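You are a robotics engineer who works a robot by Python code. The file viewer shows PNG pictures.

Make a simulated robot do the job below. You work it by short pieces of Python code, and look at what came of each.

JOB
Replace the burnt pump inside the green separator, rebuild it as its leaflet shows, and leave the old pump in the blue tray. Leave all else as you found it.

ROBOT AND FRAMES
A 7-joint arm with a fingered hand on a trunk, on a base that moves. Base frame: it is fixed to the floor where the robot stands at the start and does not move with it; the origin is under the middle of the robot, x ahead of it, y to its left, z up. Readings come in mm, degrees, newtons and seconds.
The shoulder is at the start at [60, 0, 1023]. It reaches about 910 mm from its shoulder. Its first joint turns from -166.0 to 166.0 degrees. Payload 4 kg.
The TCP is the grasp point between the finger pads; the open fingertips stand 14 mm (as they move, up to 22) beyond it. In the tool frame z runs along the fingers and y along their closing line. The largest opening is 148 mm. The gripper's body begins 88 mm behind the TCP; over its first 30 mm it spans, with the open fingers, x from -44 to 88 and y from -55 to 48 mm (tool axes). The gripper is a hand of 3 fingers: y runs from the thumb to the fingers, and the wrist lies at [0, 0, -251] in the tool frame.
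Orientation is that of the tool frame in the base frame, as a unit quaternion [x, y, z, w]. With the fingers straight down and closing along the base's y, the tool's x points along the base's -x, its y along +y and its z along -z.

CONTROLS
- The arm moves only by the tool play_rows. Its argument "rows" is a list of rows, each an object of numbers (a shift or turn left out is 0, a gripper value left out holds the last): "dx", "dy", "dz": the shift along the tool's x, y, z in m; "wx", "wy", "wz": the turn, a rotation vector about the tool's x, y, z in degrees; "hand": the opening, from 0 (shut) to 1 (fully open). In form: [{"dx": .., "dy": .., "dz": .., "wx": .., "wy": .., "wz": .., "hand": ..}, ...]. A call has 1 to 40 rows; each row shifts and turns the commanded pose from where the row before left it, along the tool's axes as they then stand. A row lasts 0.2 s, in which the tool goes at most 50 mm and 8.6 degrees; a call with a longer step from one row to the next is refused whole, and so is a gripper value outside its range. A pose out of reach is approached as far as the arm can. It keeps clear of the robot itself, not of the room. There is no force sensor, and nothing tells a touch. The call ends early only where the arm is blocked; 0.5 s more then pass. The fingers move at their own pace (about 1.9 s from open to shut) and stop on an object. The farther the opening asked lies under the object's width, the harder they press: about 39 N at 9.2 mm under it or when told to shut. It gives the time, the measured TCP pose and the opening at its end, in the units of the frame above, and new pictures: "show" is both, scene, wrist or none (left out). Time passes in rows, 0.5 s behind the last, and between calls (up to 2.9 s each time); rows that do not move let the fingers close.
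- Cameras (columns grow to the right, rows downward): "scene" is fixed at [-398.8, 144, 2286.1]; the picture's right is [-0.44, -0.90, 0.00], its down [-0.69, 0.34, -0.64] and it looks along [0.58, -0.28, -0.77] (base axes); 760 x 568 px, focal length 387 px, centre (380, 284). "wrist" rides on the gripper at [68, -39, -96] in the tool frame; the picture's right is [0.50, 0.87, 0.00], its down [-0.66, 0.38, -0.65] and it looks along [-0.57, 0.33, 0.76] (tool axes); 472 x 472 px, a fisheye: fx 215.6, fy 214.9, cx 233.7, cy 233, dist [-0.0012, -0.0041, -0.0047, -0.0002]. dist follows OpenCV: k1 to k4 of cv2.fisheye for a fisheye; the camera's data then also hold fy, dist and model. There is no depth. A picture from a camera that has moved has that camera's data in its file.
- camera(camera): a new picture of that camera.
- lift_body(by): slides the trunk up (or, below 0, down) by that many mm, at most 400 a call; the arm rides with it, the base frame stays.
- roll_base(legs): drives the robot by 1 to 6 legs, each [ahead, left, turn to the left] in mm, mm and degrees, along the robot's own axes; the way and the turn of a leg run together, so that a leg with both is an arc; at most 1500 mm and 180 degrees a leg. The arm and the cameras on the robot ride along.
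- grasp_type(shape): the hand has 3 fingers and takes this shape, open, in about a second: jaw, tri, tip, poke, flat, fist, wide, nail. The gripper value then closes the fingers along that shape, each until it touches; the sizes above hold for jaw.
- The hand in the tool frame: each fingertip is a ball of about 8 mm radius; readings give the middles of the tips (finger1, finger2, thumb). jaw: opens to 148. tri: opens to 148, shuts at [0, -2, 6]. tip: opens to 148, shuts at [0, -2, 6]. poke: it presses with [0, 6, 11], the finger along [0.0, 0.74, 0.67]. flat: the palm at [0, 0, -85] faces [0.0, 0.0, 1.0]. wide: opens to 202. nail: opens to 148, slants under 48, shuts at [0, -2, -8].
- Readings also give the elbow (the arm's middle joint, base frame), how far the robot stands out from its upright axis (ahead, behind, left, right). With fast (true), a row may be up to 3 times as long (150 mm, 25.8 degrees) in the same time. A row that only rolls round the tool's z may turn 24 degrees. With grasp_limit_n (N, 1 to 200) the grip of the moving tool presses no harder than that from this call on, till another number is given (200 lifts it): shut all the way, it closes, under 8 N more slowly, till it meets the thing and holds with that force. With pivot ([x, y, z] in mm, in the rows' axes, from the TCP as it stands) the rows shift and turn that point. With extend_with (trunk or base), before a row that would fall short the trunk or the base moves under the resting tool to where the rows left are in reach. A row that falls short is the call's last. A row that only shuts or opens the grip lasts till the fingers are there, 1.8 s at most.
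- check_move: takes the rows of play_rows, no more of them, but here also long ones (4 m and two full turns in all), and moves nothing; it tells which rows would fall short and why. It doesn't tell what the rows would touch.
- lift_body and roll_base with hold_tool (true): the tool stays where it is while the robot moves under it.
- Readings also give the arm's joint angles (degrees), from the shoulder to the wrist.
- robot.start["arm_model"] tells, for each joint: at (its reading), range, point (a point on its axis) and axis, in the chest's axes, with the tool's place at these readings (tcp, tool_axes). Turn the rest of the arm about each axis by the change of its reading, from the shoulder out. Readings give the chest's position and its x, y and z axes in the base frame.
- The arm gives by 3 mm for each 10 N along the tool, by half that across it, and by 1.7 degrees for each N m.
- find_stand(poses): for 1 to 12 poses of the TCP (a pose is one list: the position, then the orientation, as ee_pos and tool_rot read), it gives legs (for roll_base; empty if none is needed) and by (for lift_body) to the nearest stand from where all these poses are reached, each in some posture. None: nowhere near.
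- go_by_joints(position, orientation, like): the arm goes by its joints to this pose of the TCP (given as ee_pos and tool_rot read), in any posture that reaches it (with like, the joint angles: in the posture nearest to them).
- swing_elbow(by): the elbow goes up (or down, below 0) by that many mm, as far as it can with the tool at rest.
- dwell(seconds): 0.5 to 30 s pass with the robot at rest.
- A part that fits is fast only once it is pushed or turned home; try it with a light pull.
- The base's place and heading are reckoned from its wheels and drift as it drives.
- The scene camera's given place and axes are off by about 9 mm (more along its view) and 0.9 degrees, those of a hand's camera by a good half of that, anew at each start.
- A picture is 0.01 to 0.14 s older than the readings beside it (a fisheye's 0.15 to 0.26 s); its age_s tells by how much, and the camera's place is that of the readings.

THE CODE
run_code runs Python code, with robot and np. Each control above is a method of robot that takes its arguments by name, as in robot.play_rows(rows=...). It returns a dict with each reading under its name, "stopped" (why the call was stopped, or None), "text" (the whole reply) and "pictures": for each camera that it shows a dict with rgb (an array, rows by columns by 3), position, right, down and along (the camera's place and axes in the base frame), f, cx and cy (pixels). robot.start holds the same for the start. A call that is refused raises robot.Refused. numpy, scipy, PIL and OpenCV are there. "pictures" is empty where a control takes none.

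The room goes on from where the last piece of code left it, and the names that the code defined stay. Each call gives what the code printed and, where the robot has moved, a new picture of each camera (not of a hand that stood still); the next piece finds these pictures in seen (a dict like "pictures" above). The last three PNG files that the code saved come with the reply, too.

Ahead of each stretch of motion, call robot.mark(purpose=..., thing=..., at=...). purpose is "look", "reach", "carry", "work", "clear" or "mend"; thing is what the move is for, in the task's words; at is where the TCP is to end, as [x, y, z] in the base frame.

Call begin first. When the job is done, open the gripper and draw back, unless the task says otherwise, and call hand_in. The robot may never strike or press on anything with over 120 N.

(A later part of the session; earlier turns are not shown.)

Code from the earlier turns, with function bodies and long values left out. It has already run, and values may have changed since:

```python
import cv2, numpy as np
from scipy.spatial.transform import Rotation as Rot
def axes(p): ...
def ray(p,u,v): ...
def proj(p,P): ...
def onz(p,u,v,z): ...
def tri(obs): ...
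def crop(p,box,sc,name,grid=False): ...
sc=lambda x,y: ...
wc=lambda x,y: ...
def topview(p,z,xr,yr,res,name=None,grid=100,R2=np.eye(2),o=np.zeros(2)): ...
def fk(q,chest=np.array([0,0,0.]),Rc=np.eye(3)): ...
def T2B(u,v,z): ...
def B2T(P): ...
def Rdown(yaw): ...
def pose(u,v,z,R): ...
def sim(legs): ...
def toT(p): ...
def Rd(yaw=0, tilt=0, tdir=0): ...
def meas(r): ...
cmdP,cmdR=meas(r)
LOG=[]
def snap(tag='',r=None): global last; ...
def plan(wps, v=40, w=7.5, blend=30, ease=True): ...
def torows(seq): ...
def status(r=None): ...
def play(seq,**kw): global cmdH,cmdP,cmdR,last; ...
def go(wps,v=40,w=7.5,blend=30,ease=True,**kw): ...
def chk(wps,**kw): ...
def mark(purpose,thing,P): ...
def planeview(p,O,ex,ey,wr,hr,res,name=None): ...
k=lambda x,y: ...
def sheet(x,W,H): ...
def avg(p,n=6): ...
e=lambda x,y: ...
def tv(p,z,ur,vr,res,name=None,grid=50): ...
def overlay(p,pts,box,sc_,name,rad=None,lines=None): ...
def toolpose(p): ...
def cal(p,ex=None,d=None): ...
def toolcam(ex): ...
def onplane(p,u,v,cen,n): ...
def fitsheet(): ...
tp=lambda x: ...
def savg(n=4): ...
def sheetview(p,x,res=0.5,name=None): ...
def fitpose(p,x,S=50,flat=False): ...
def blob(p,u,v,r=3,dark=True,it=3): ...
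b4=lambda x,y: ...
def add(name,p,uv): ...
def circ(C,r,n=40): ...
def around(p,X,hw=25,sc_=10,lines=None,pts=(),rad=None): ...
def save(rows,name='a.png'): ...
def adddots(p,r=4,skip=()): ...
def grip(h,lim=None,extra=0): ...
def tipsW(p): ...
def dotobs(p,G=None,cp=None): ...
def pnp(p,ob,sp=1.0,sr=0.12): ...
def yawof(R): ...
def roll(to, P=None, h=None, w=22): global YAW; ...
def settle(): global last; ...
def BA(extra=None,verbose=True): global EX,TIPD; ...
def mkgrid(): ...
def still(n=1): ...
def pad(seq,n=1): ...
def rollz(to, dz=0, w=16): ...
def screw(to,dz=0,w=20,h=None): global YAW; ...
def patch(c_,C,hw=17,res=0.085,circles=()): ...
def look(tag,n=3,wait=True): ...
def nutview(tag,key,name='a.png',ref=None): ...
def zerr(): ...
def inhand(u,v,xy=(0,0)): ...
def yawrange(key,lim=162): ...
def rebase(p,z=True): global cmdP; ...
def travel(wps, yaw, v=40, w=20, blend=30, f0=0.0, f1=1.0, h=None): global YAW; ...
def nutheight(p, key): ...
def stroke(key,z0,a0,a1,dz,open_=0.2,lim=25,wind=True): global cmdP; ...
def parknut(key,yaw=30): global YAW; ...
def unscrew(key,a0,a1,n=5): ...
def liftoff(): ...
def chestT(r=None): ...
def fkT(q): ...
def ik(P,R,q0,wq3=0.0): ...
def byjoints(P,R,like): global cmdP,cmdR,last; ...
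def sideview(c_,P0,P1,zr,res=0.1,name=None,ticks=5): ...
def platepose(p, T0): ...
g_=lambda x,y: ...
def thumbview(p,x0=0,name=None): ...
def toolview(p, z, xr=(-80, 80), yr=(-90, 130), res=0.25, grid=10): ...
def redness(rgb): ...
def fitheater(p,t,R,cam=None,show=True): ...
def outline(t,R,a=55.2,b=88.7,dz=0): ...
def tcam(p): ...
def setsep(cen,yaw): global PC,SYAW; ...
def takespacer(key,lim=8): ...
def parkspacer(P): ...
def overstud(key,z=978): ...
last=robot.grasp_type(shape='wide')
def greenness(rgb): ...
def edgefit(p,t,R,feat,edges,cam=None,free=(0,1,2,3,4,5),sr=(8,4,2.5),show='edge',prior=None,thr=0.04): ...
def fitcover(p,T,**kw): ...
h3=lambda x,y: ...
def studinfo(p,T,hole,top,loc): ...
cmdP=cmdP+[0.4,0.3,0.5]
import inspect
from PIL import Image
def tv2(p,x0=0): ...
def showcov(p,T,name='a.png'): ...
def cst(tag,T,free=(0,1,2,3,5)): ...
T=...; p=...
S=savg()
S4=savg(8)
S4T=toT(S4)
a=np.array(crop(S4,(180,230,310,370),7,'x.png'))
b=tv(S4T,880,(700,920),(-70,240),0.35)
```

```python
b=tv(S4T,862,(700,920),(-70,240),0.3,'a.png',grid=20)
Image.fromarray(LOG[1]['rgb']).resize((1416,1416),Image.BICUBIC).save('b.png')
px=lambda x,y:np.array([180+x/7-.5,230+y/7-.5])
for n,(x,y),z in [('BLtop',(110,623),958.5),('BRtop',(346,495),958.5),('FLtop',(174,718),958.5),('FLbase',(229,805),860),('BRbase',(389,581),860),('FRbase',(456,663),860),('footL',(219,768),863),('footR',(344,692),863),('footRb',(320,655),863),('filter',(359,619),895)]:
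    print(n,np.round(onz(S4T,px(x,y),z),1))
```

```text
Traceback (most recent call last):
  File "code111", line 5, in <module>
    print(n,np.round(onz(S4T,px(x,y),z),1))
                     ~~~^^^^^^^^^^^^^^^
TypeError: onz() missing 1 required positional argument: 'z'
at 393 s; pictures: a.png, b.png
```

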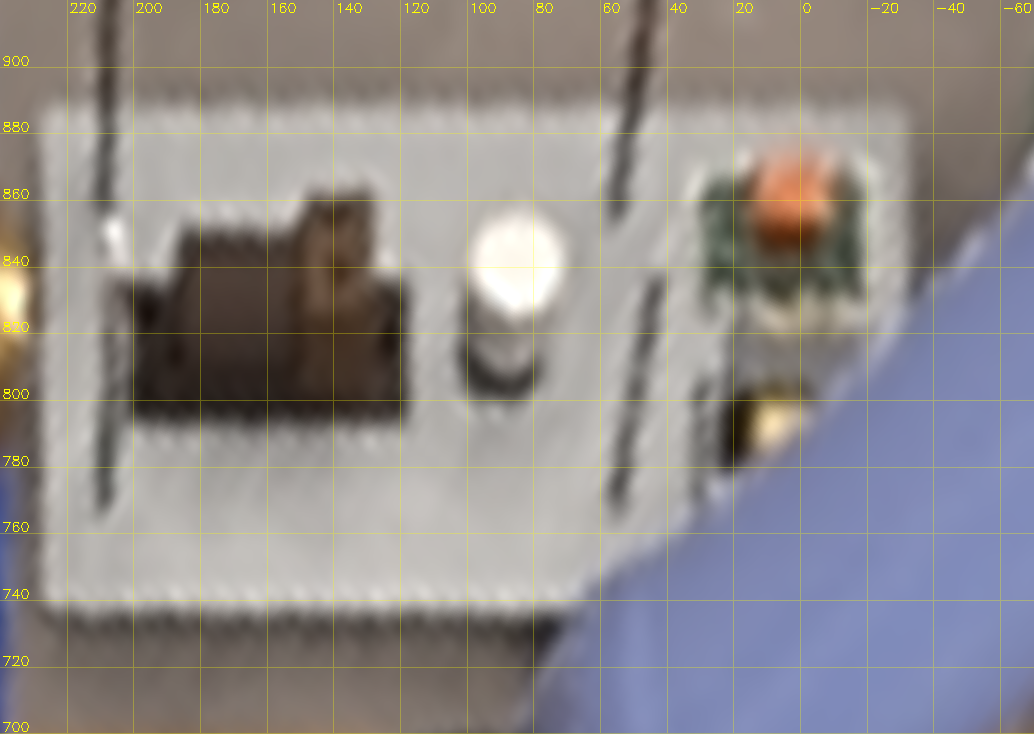

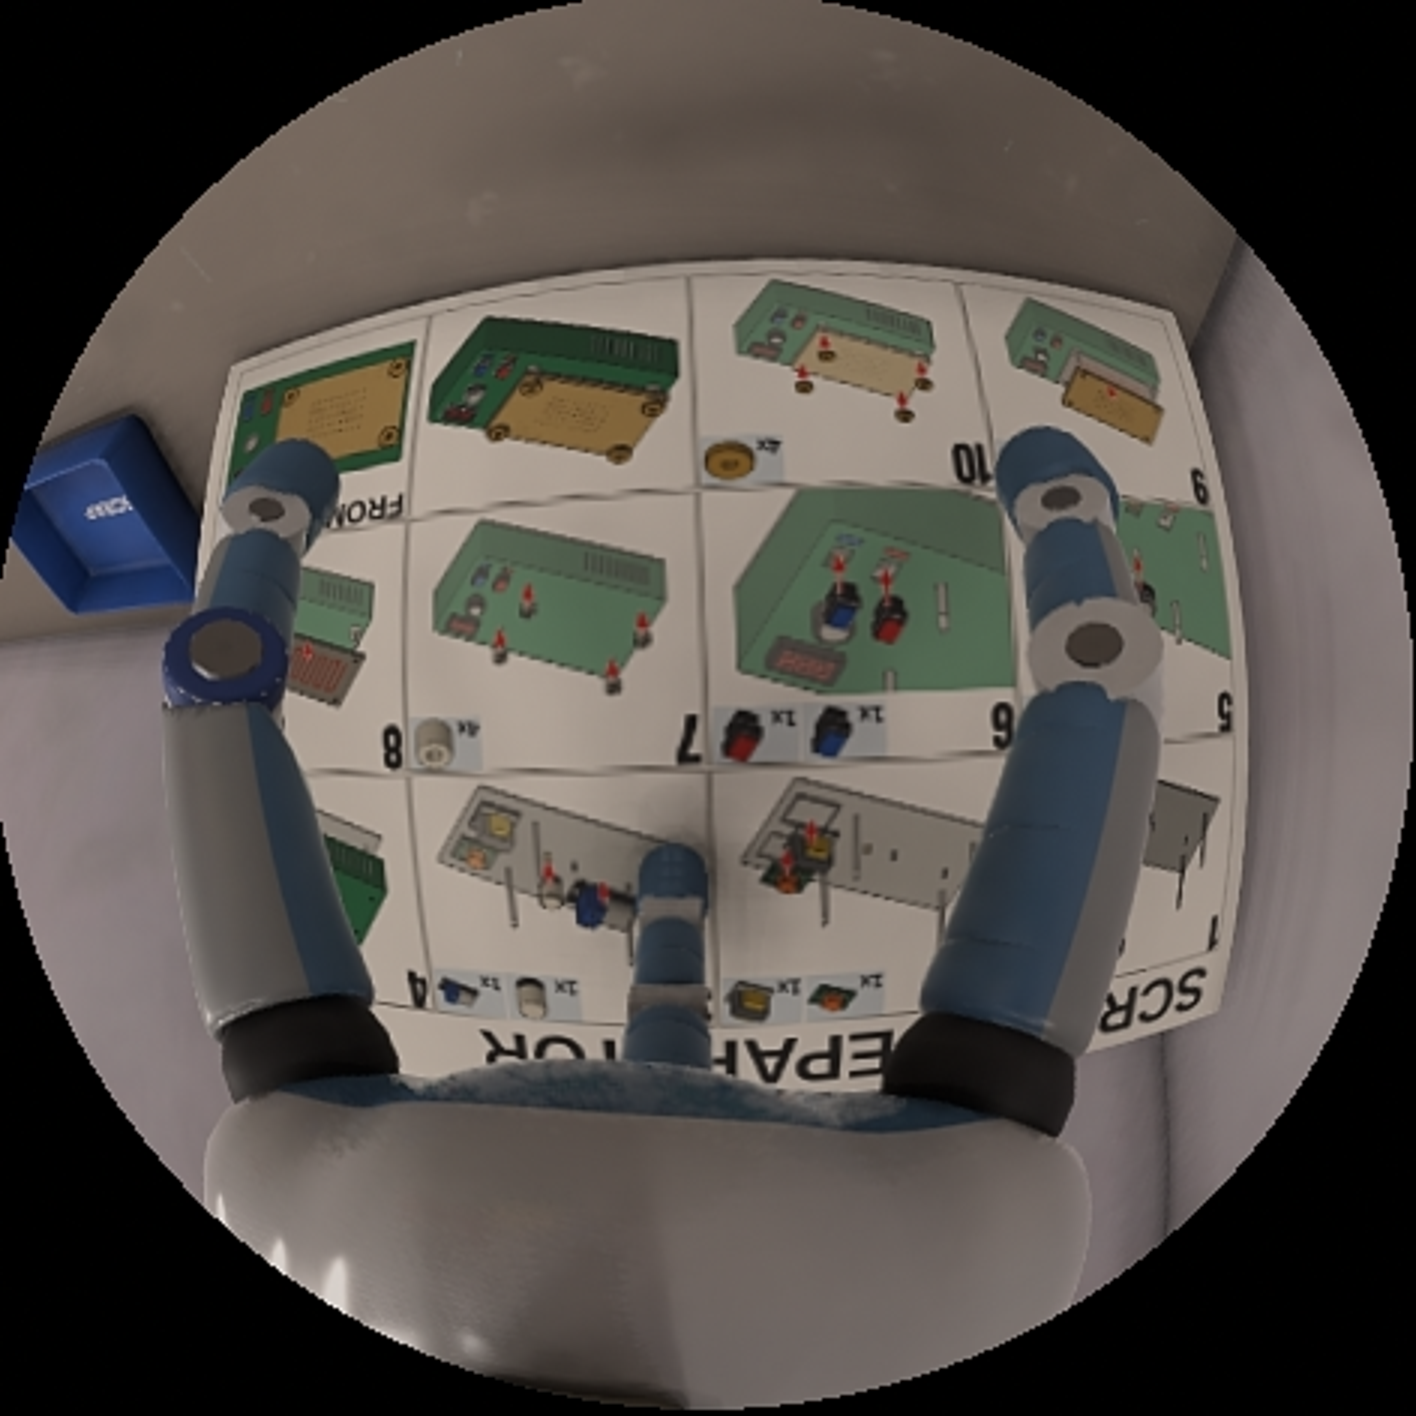

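```python
COVP=np.array([803,-215.5,912.6]); TCOV=T
mark('clear','cover',(803,-162,950))
grip(0.91)
play(plan([((803,-162,945),)],v=22))
mark('reach','burnt pump',(803,140,985))
go([((803,-140,1000),None,0.8),((803,20,1000),None,0.5),((803,140,985),None,0.42)],v=42,blend=40)
pOA=look('old pump above',4); print(last['fingertips'])
c=cal(pOA)
tv(c,862,(740,870),(50,220),0.15,'a.png',grid=10)
Image.fromarray(pOA['rgb']).resize((1180,1180),Image.BICUBIC).save('b.png')
```

```text
t 394.8 P [ 802.6 -161.2  898.5] err [-0.4  0.8 -0.5] rot err [-0.13, -0.1, 0.04] w 189.8 q [-87.4, -31.4, -115.1, 114.2, -34.7, 56.5, 79.4] chestz 1021.7 stopped None
tips [[91.3, 53.1, -9.4], [-91.1, 51.8, -7.8], [0.7, -98.8, -5.7]] r [105.6 104.8  98.8] mid [ 0.3  2.  -7.6]
t 396.1 P [ 803.2 -162.   945.7] err [0.2 0.  0.7] rot err [-0.14, -0.21, 0.04] w 184.3 q [-83.1, -27.7, -109.9, 110.3, -29.6, 62.8, 75.3] chestz 1021.7 stopped None
t 398.7 P [802.5 141.1 983.5] err [-0.5  1.1 -1.5] rot err [-0.24, -0.08, 0.04] w 82.2 q [-58.2, -8.4, -46.7, 125.0, -7.3, 61.0, 105.3] chestz 1021.7 stopped None
[[43.3, 25.1, 5.2], [-43.9, 24.7, 5.9], [0.7, -50.9, 6.4]]
at 399 s; pictures: scene, wrist, a.png, b.png
```

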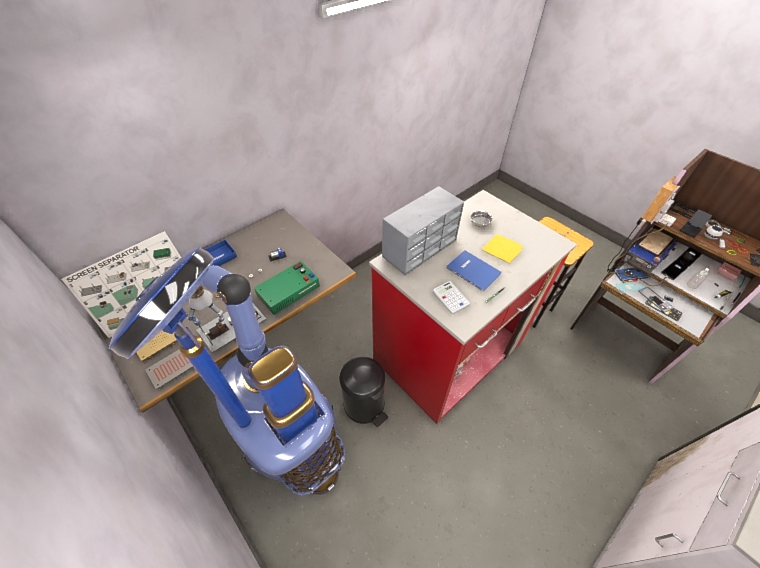

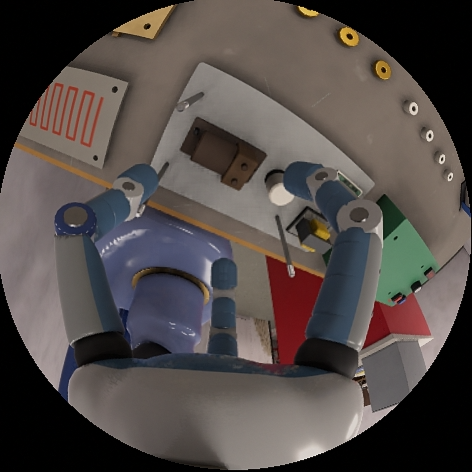

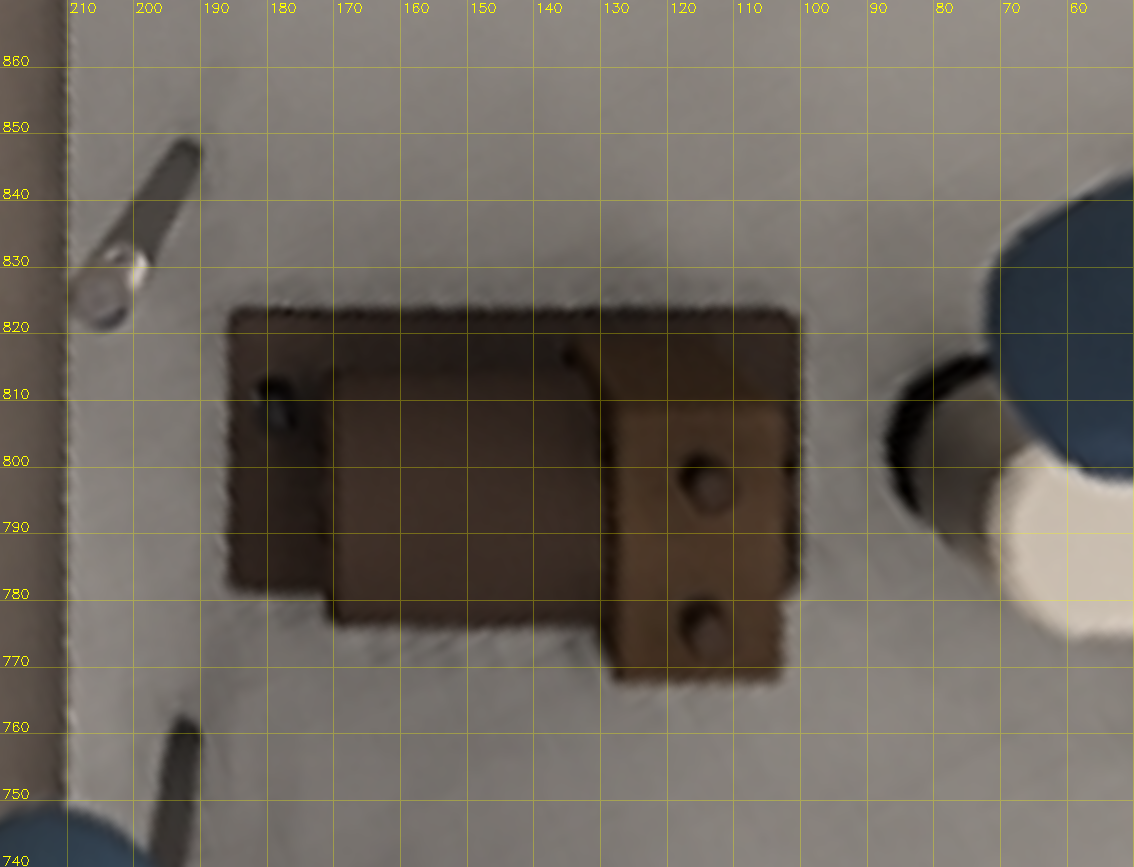

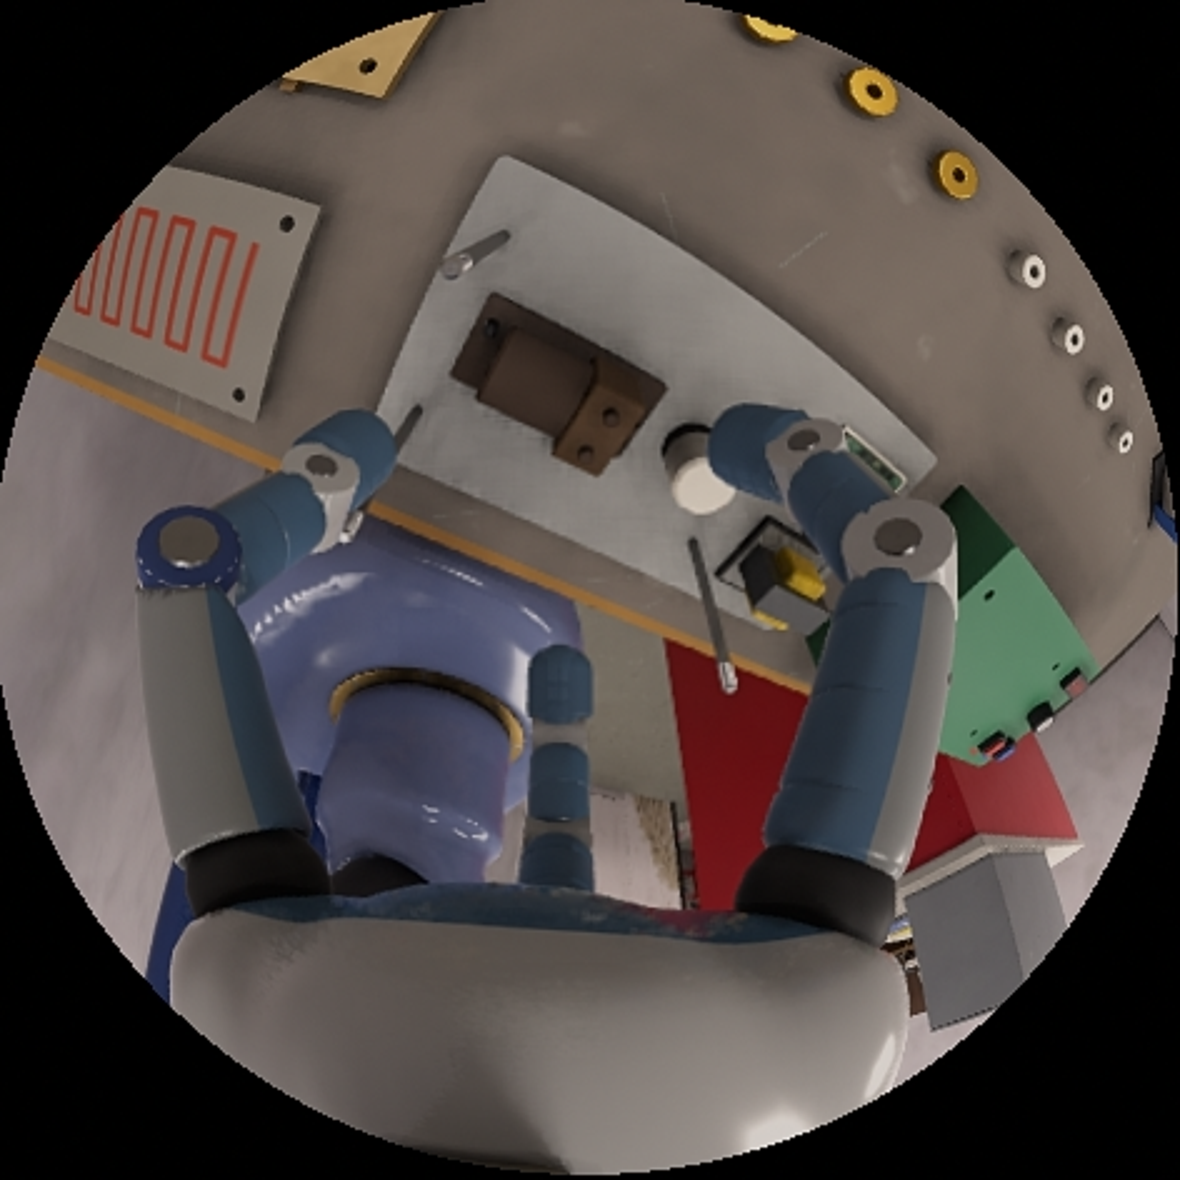

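```python
def chk(P,R):
    d=cmdR.T@(np.array(P,float)-cmdP)/1000; w=Rot.from_matrix(cmdR.T@R).as_rotvec(degrees=True)
    return robot.check_move(rows=[dict(dx=float(d[0]),dy=float(d[1]),dz=float(d[2]),wx=float(w[0]),wy=float(w[1]),wz=float(w[2]))])['text']
for t in (15,20,25,30):
    print(t,chk((1225,-60,882),Rd(-180,t,-13))[:330])
for t in (0,4,8):
    print(t,chk((1040,-300,880),Rd(-195,t,-37))[:330])
print(robot.start['arm_model'])
```

```text
15 would fall short: row 1 (row 1: the arm is stretched; short by 25.0 mm and 1.0 degrees; no clear posture reaches the last pose from here; it does with the base 100.0 mm ahead and 0.0 to the left; it does with the tool turned by [8.0, -29.0, 2.0] degrees about the base axes; with extend_with the robot looks for a place from which
20 every row is in reach
fingertips at the last pose, as now bent (base frame): [[1243.0, 262.0, 893.0], [1164.0, 239.0, 864.0], [1184.0, 324.0, 872.0]]
25 every row is in reach
fingertips at the last pose, as now bent (base frame): [[1242.0, 262.0, 897.0], [1166.0, 239.0, 861.0], [1185.0, 324.0, 872.0]]
30 every row is in reach
fingertips at the last pose, as now bent (base frame): [[1240.0, 262.0, 900.0], [1168.0, 239.0, 858.0], [1186.0, 324.0, 871.0]]
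0 would fall short: row 1 (row 1: the arm is stretched; short by 20.0 mm and 1.0 degrees; no clear posture reaches the last pose from here; it does with the base 100.0 mm ahead and 0.0 to the left; it does with the tool turned by [0.0, -30.0, 0.0] degrees about the base axes; with extend_with the robot looks for a place from which
4 every row is in reach
fingertips at the last pose, as now bent (base frame): [[1126.0, -31.0, 877.0], [1040.0, -33.0, 872.0], [1082.0, 44.0, 873.0]]
8 every row is in reach
fingertips at the last pose, as now bent (base frame): [[1126.0, -31.0, 881.0], [1040.0, -33.0, 870.0], [1083.0, 44.0, 871.0]]
{'at': [19.25, -10.32, -0.33, 115.9, -0.07, 74.42, -109.57], 'range': [[-164.0, 164.0], [-84.0, 118.0], [-147.0, 147.0], [2.0, 147.0], [-164.0, 164.0], [-115.0, 115.0], [-172.0, 172.0]], 'point': [[60.0, 0.0, -161.7], [60.0, -0.1, 0.2], [42.9, 5.9, 99.5], [36.9, 7.8, 337.9], [140.1, -28.9, 345.3], [339.7, -99.9, 286.2], [339.7, -99.9, 216.2]], 'axis': [[0.0, 0.0001, -1.0], [0.3298, 0.9441, 0.0], [-0.1692, 0.059, 0.9838], [0.3351, 0.9422, 0.0011], [0.9076, -0.3225, -0.2686], [0.3348, 0.9423, 0.0], [-0.0001, 0.0, -1.0]], 'slides': [False, False, False, False, False, False, False], 'tcp': [339.7, -99.9, 35.5], 'tool_axes': [[-1.0, -0.0001, 0.0001], [-0.0001, 1.0, 0.0], [-0.0001, 0.0, -1.0]]}
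at 399 s; pictures: scene, wrist
```

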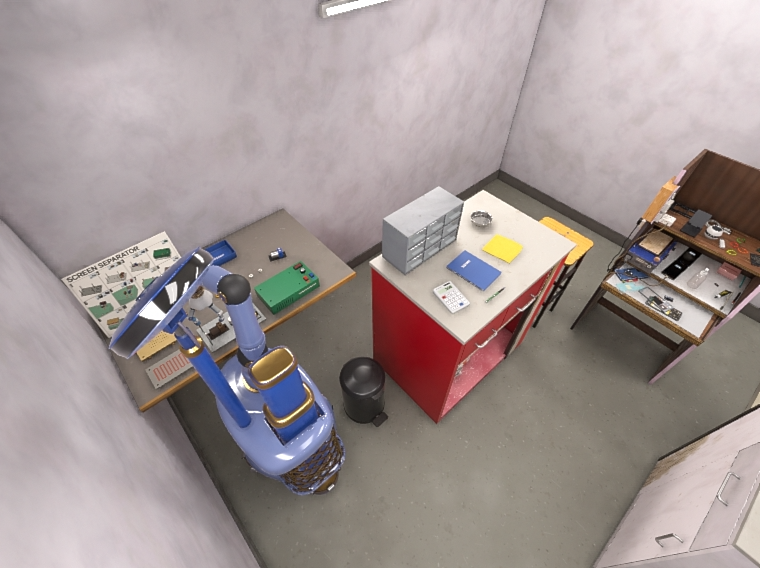

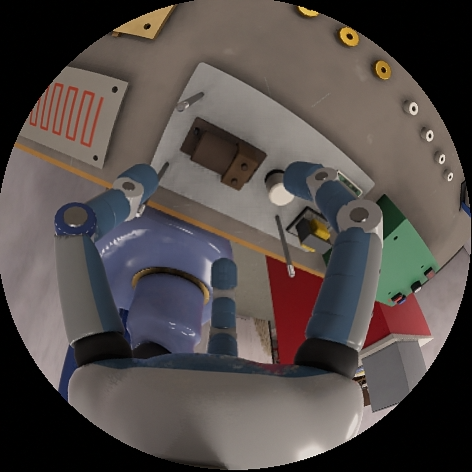

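```python
ims=[]
for i in (0,1,3,4,5,6):
    c=cal(LOG[i]); uv=proj(c,np.array([1236,-78,870.])); print(i,LOG[i]['tag'],np.round(uv),np.round(c['position']))
    u,v=np.round(uv).astype(int)
    ims.append(np.array(Image.fromarray(c['rgb']).crop((u-50,v-50,u+50,v+50)).resize((600,600),Image.BICUBIC)))
save([ims[:3],ims[3:]],'a.png')
```

```text
0 arrive [116. 285.] [ 709.  -29. 1158.]
1 leaf [ 31. 179.] [1060.  296. 1094.]
3 pull1 [  9. 118.] [1109.  299. 1098.]
4 pull2 [ 21. 129.] [1068.  300. 1098.]
5 sep high [197. 281.] [ 778.  146. 1225.]
6 sep low [194. 313.] [ 777.  145. 1127.]
at 399 s; pictures: a.png
```

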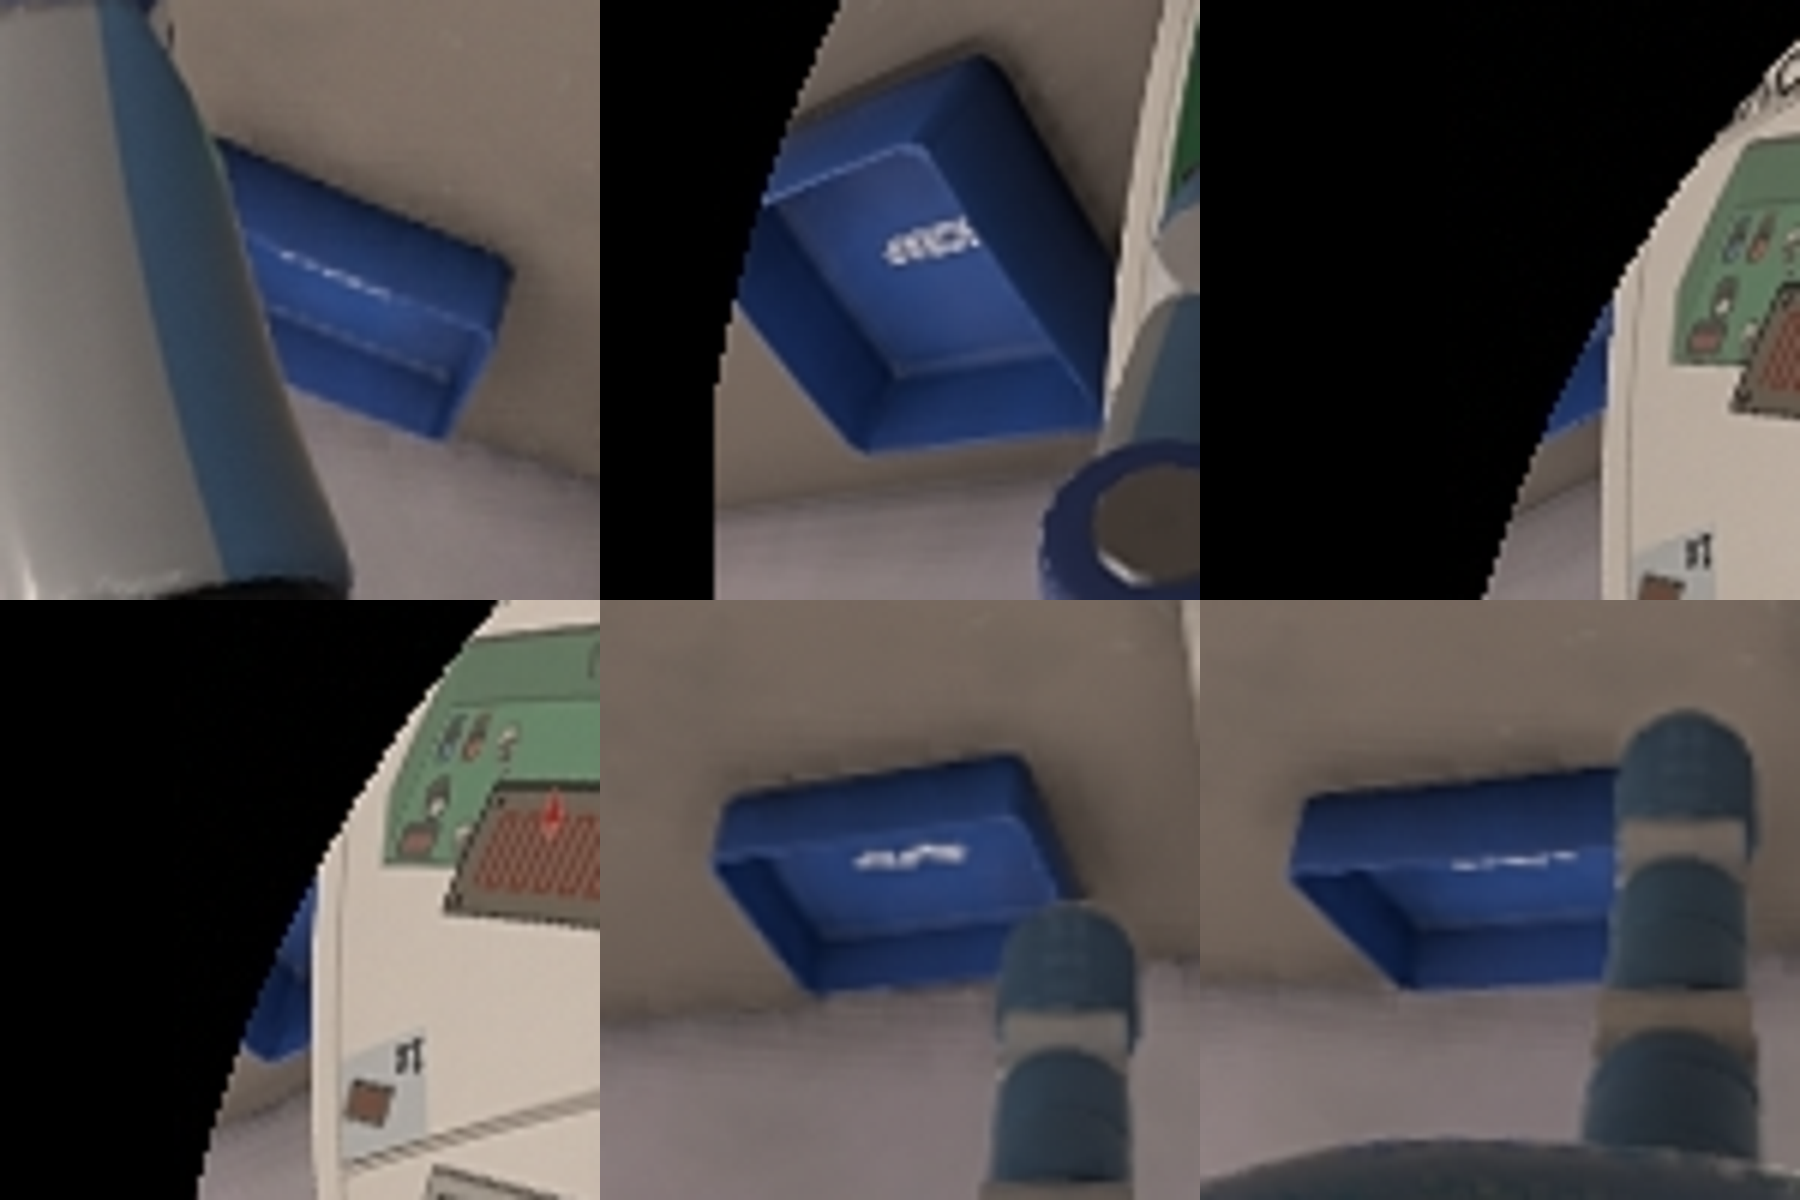

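```python
def pk(i,x,y):
    c=cal(LOG[i]); u,v=np.round(proj(c,np.array([1236,-78,870.]))).astype(int); return (c,u-50+(x%600)/6-.5,v-50+(y%600)/6-.5)
print('NL rim',tri([pk(0,493,335),pk(1,918,143),pk(5,1022,815)]))
print('NL bottom',tri([pk(0,512,262),pk(1,985,52),pk(5,1022,755)]))
print('FR rim',tri([pk(1,862,457),pk(5,815,998),pk(6,1402,992)]))
print('FL rim',tri([pk(0,443,442),pk(1,1105,428)]))
print('NR rim',tri([pk(5,712,862),pk(6,1287,877)]), onz(*pk(5,712,862),886))
print(onz(*pk(5,728,797),850))
```

```text
NL rim (array([1171.5,    3.9,  885.6]), [array([ 0.1, -0.5]), array([-0.1, -0.6]), array([0.2, 0.8])])
NL bottom (array([1171.1,    2.7,  849.8]), [array([-0.2, -0.2]), array([-0.1, -0.2]), array([0.3, 0.2])])
FR rim (array([1287.1, -148.8,  884.9]), [array([-0.1, -0. ]), array([-0.6,  0.3]), array([ 0.7, -0.3])])
FL rim (array([1284.8,    1.8,  888.5]), [array([-0.2,  0.4]), array([ 0.2, -0.7])])
NR rim (array([1154.2, -132.7,  896.8]), [array([-0.1, -0. ]), array([0.1, 0. ])]) [1166.7 -141.8  886. ]
[1164.2 -139.9  850. ]
at 399 s; pictures: none, as the robot has not moved
```

```python
mark('reach','burnt pump',(802.8,137,889))
go([((802.8,137,889),)],v=25)
pOS=look('old pump straddle',6); print(last['fingertips'])
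c=cal(pOS); print(c['P'])
a=tv(c,863.5,(770,835),(90,200),0.1,'a.png',grid=10)
a=tv(c,898.6,(770,835),(90,200),0.1,'b.png',grid=10)
Image.fromarray(pOS['rgb']).resize((1180,1180),Image.BICUBIC).save('c.png')
```

```text
t 400.7 P [801.6 138.  888.4] err [-1.2  1.  -0.6] rot err [-0.13, -0.1, 0.04] w 85.2 q [-58.7, 6.6, -54.1, 134.1, 7.6, 42.3, 89.1] chestz 1021.6 stopped None
[[43.3, 25.1, 5.2], [-43.9, 24.7, 5.9], [0.7, -50.9, 6.4]]
[801.7 138.7 887.9]
at 401 s; pictures: scene, wrist, a.png, b.png, c.png
```

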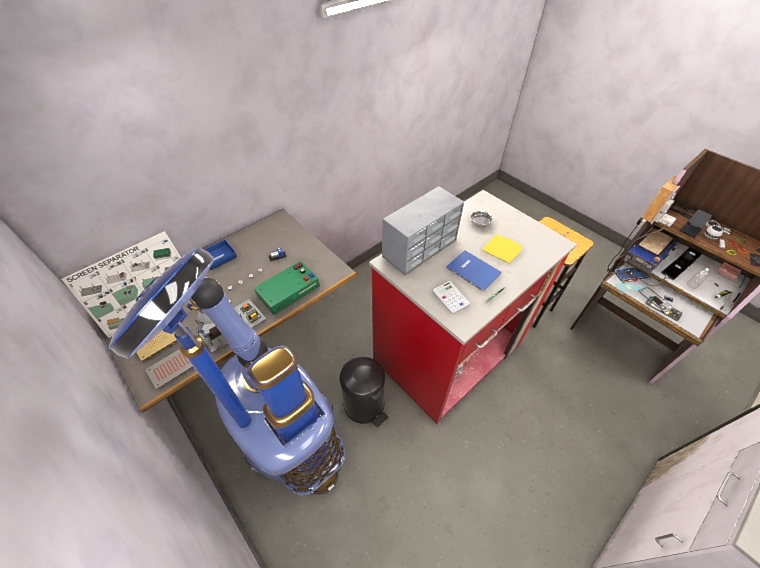

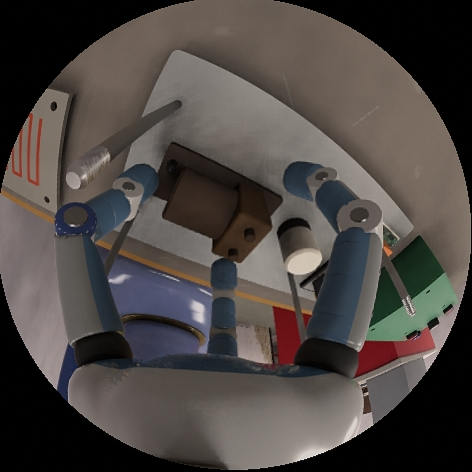

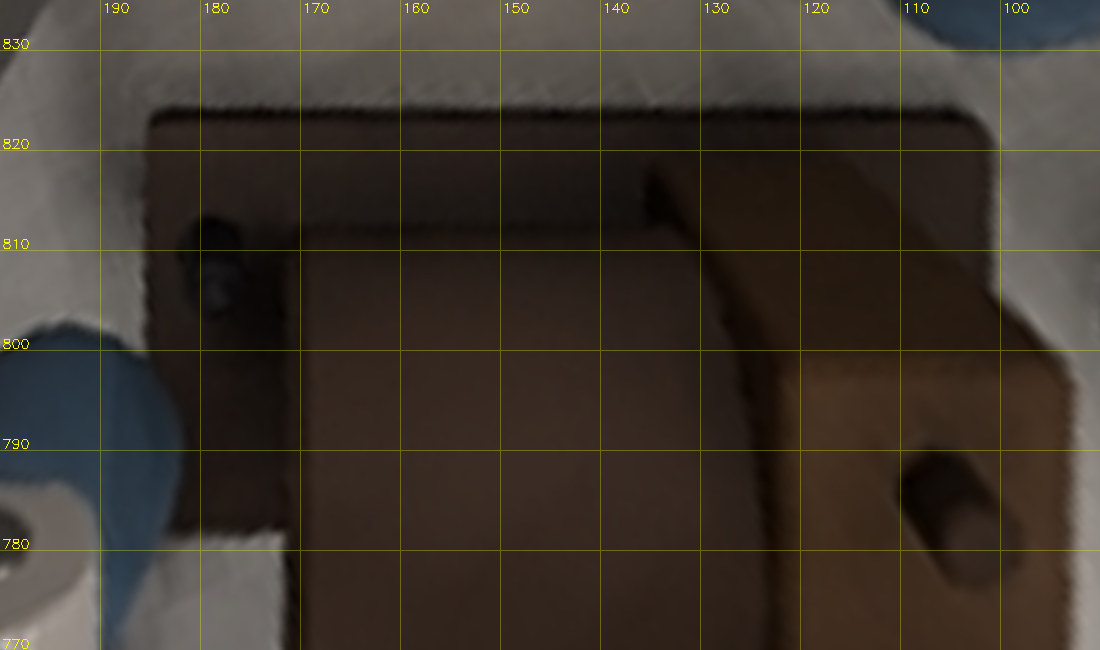

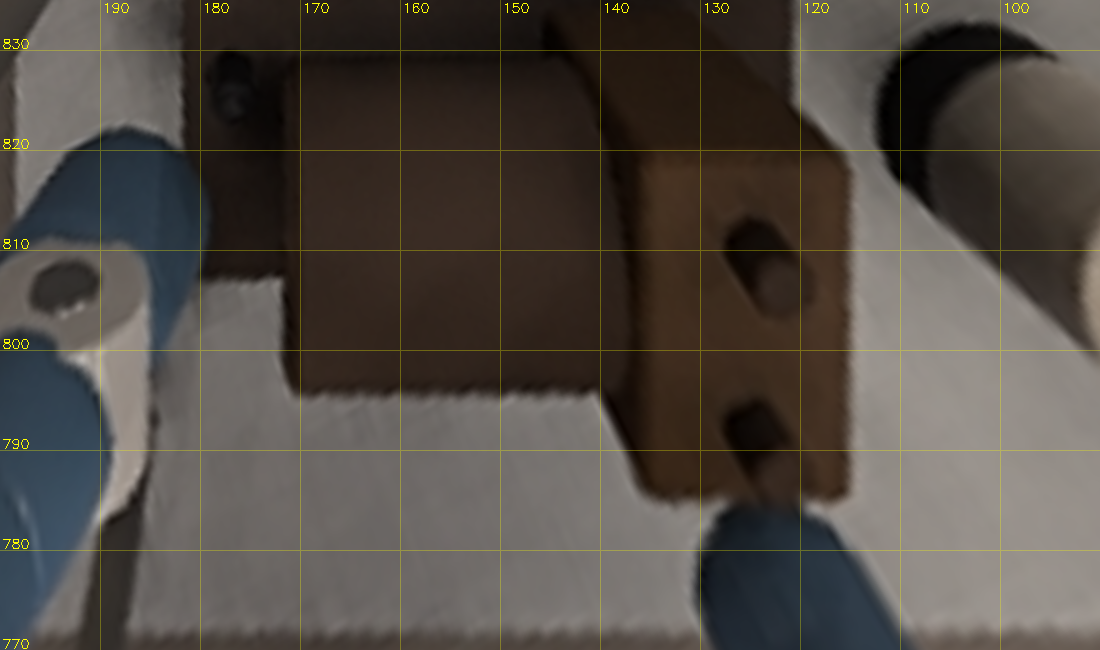

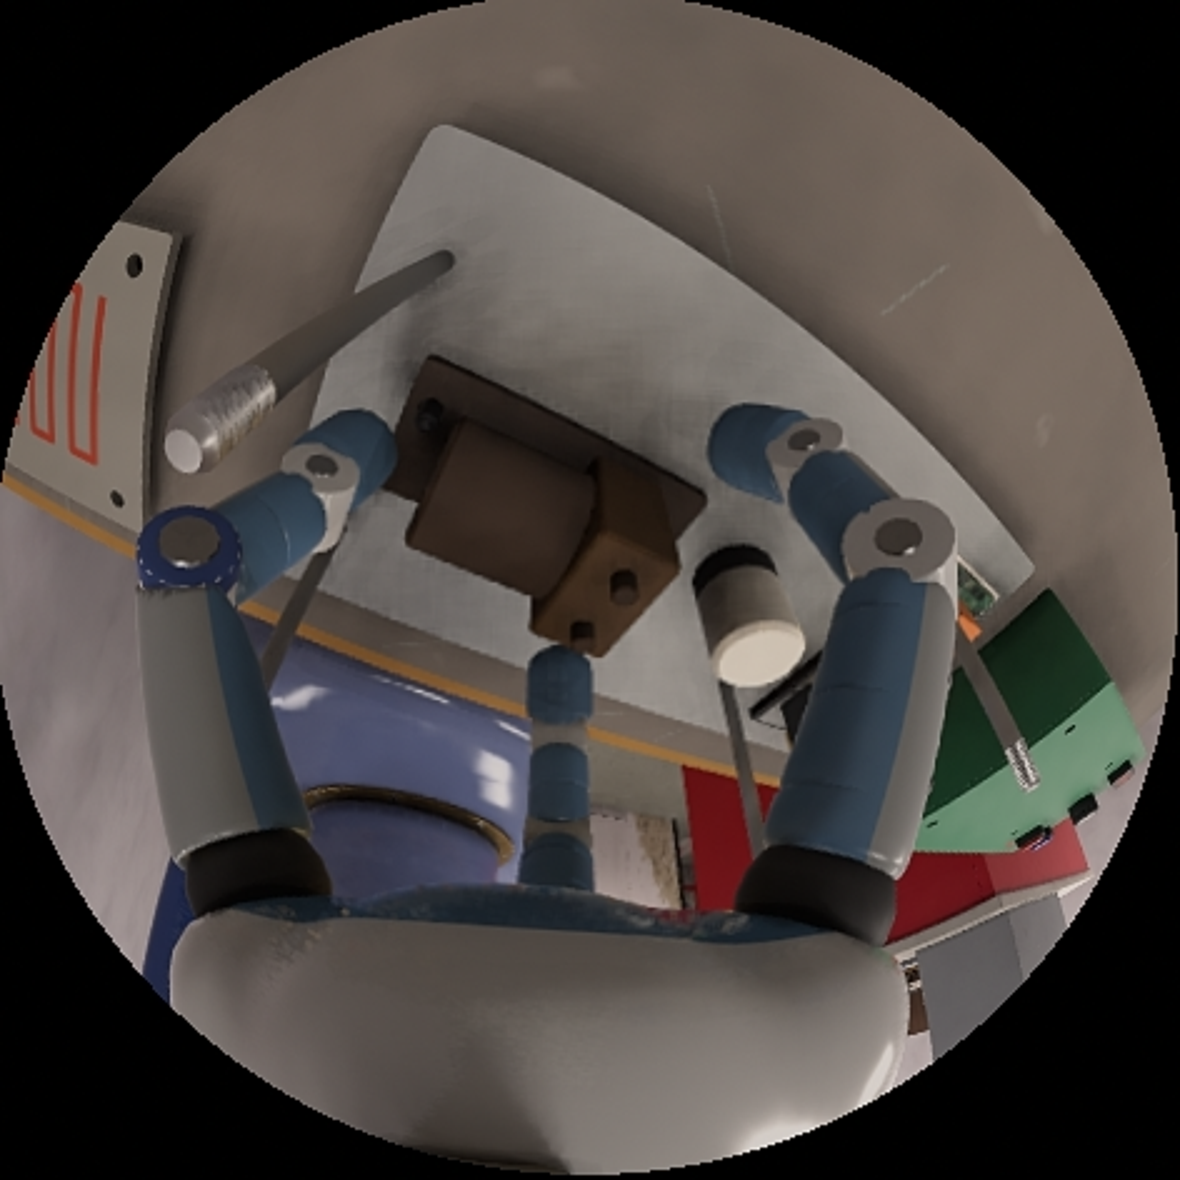

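```python
mark('work','burnt pump',(803,136.5,905))
play([(np.array([803,136.3,889.]),cmdR,0.36)],grasp_limit_n=20)
grip(0,20)
pOG=look('old pump grip',4); print(cal(pOG)['P'],last['fingertips'])
Image.fromarray(pOG['rgb']).resize((1180,1180),Image.BICUBIC).save('a.png')
```

```text
t 402.3 P [802.6 138.3 888.1] err [-0.4  2.  -0.9] rot err [-0.13, -0.1, 0.04] w 71.8 q [-58.5, 6.7, -54.0, 134.1, 7.8, 42.2, 88.9] chestz 1021.6 stopped None
t 405.0 P [802.6 138.5 887.7] err [-0.4  2.2 -1.3] rot err [-0.13, -0.1, 0.04] w 51.3 q [-58.4, 6.8, -53.9, 134.1, 8.0, 42.1, 88.6] chestz 1021.6 stopped None
tips [[22.8, 11.5, 5.0], [-23.7, 14.0, 5.4], [-0.1, -38.0, 5.1]] r [25.5 27.5 38. ] mid [-0.3 -4.2  5.2]
[803.  137.9 887.4] [[22.8, 11.5, 5.0], [-23.7, 14.0, 5.4], [-0.1, -38.0, 5.1]]
at 406 s; pictures: scene, wrist, a.png
```

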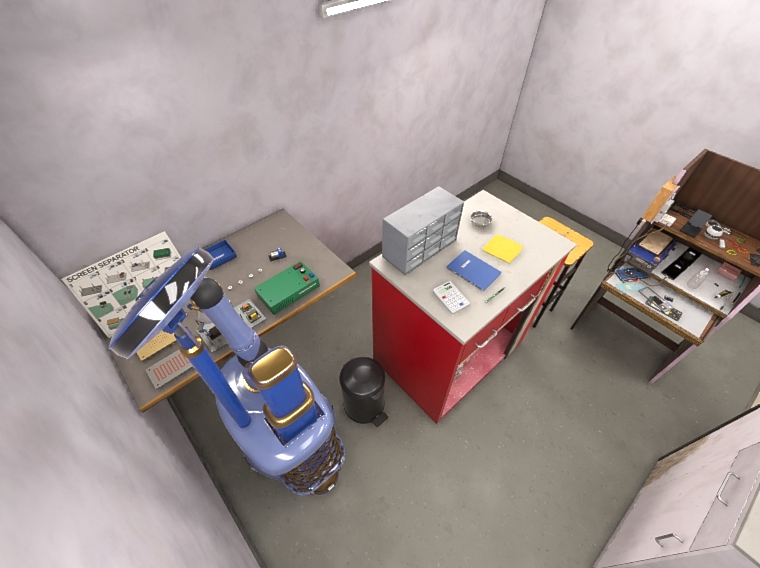

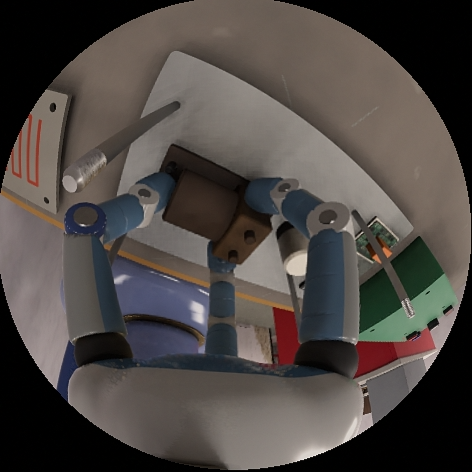

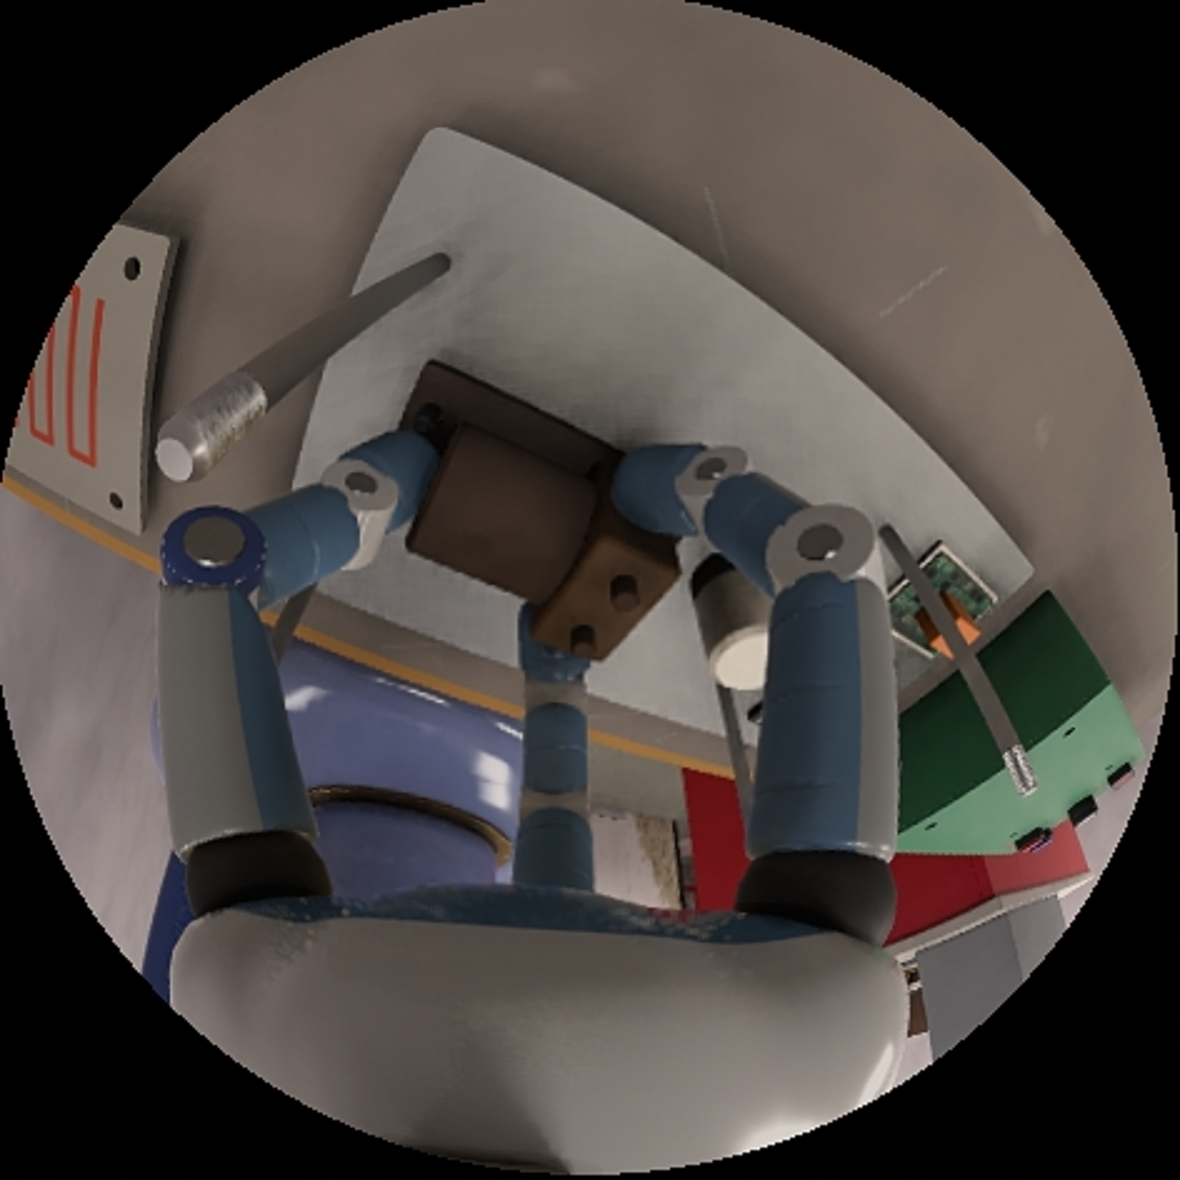

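```python
mark('work','burnt pump',(803,137,910))
play([(np.array([803,137,z]),cmdR,0) for z in (891.,894,898,903,910)])
pOL=look('old pump lifted',6); print(cal(pOL)['P'],last['fingertips'])
Image.fromarray(pOL['rgb']).resize((1180,1180),Image.BICUBIC).save('a.png')
a=tv(cal(pOL),860,(750,880),(60,215),0.14,'b.png',grid=10)
```

```text
t 407.0 P [803.2 136.  908.9] err [ 0.2 -1.  -1.1] rot err [-0.02, -0.11, 0.04] w 50.6 q [-59.9, 2.4, -54.4, 132.5, 2.6, 46.1, 93.6] chestz 1021.6 stopped None
[802.8 136.  909.6] [[22.1, 13.4, 5.6], [-23.0, 14.1, 5.2], [-0.1, -37.1, 4.8]]
at 408 s; pictures: scene, wrist, a.png, b.png
```

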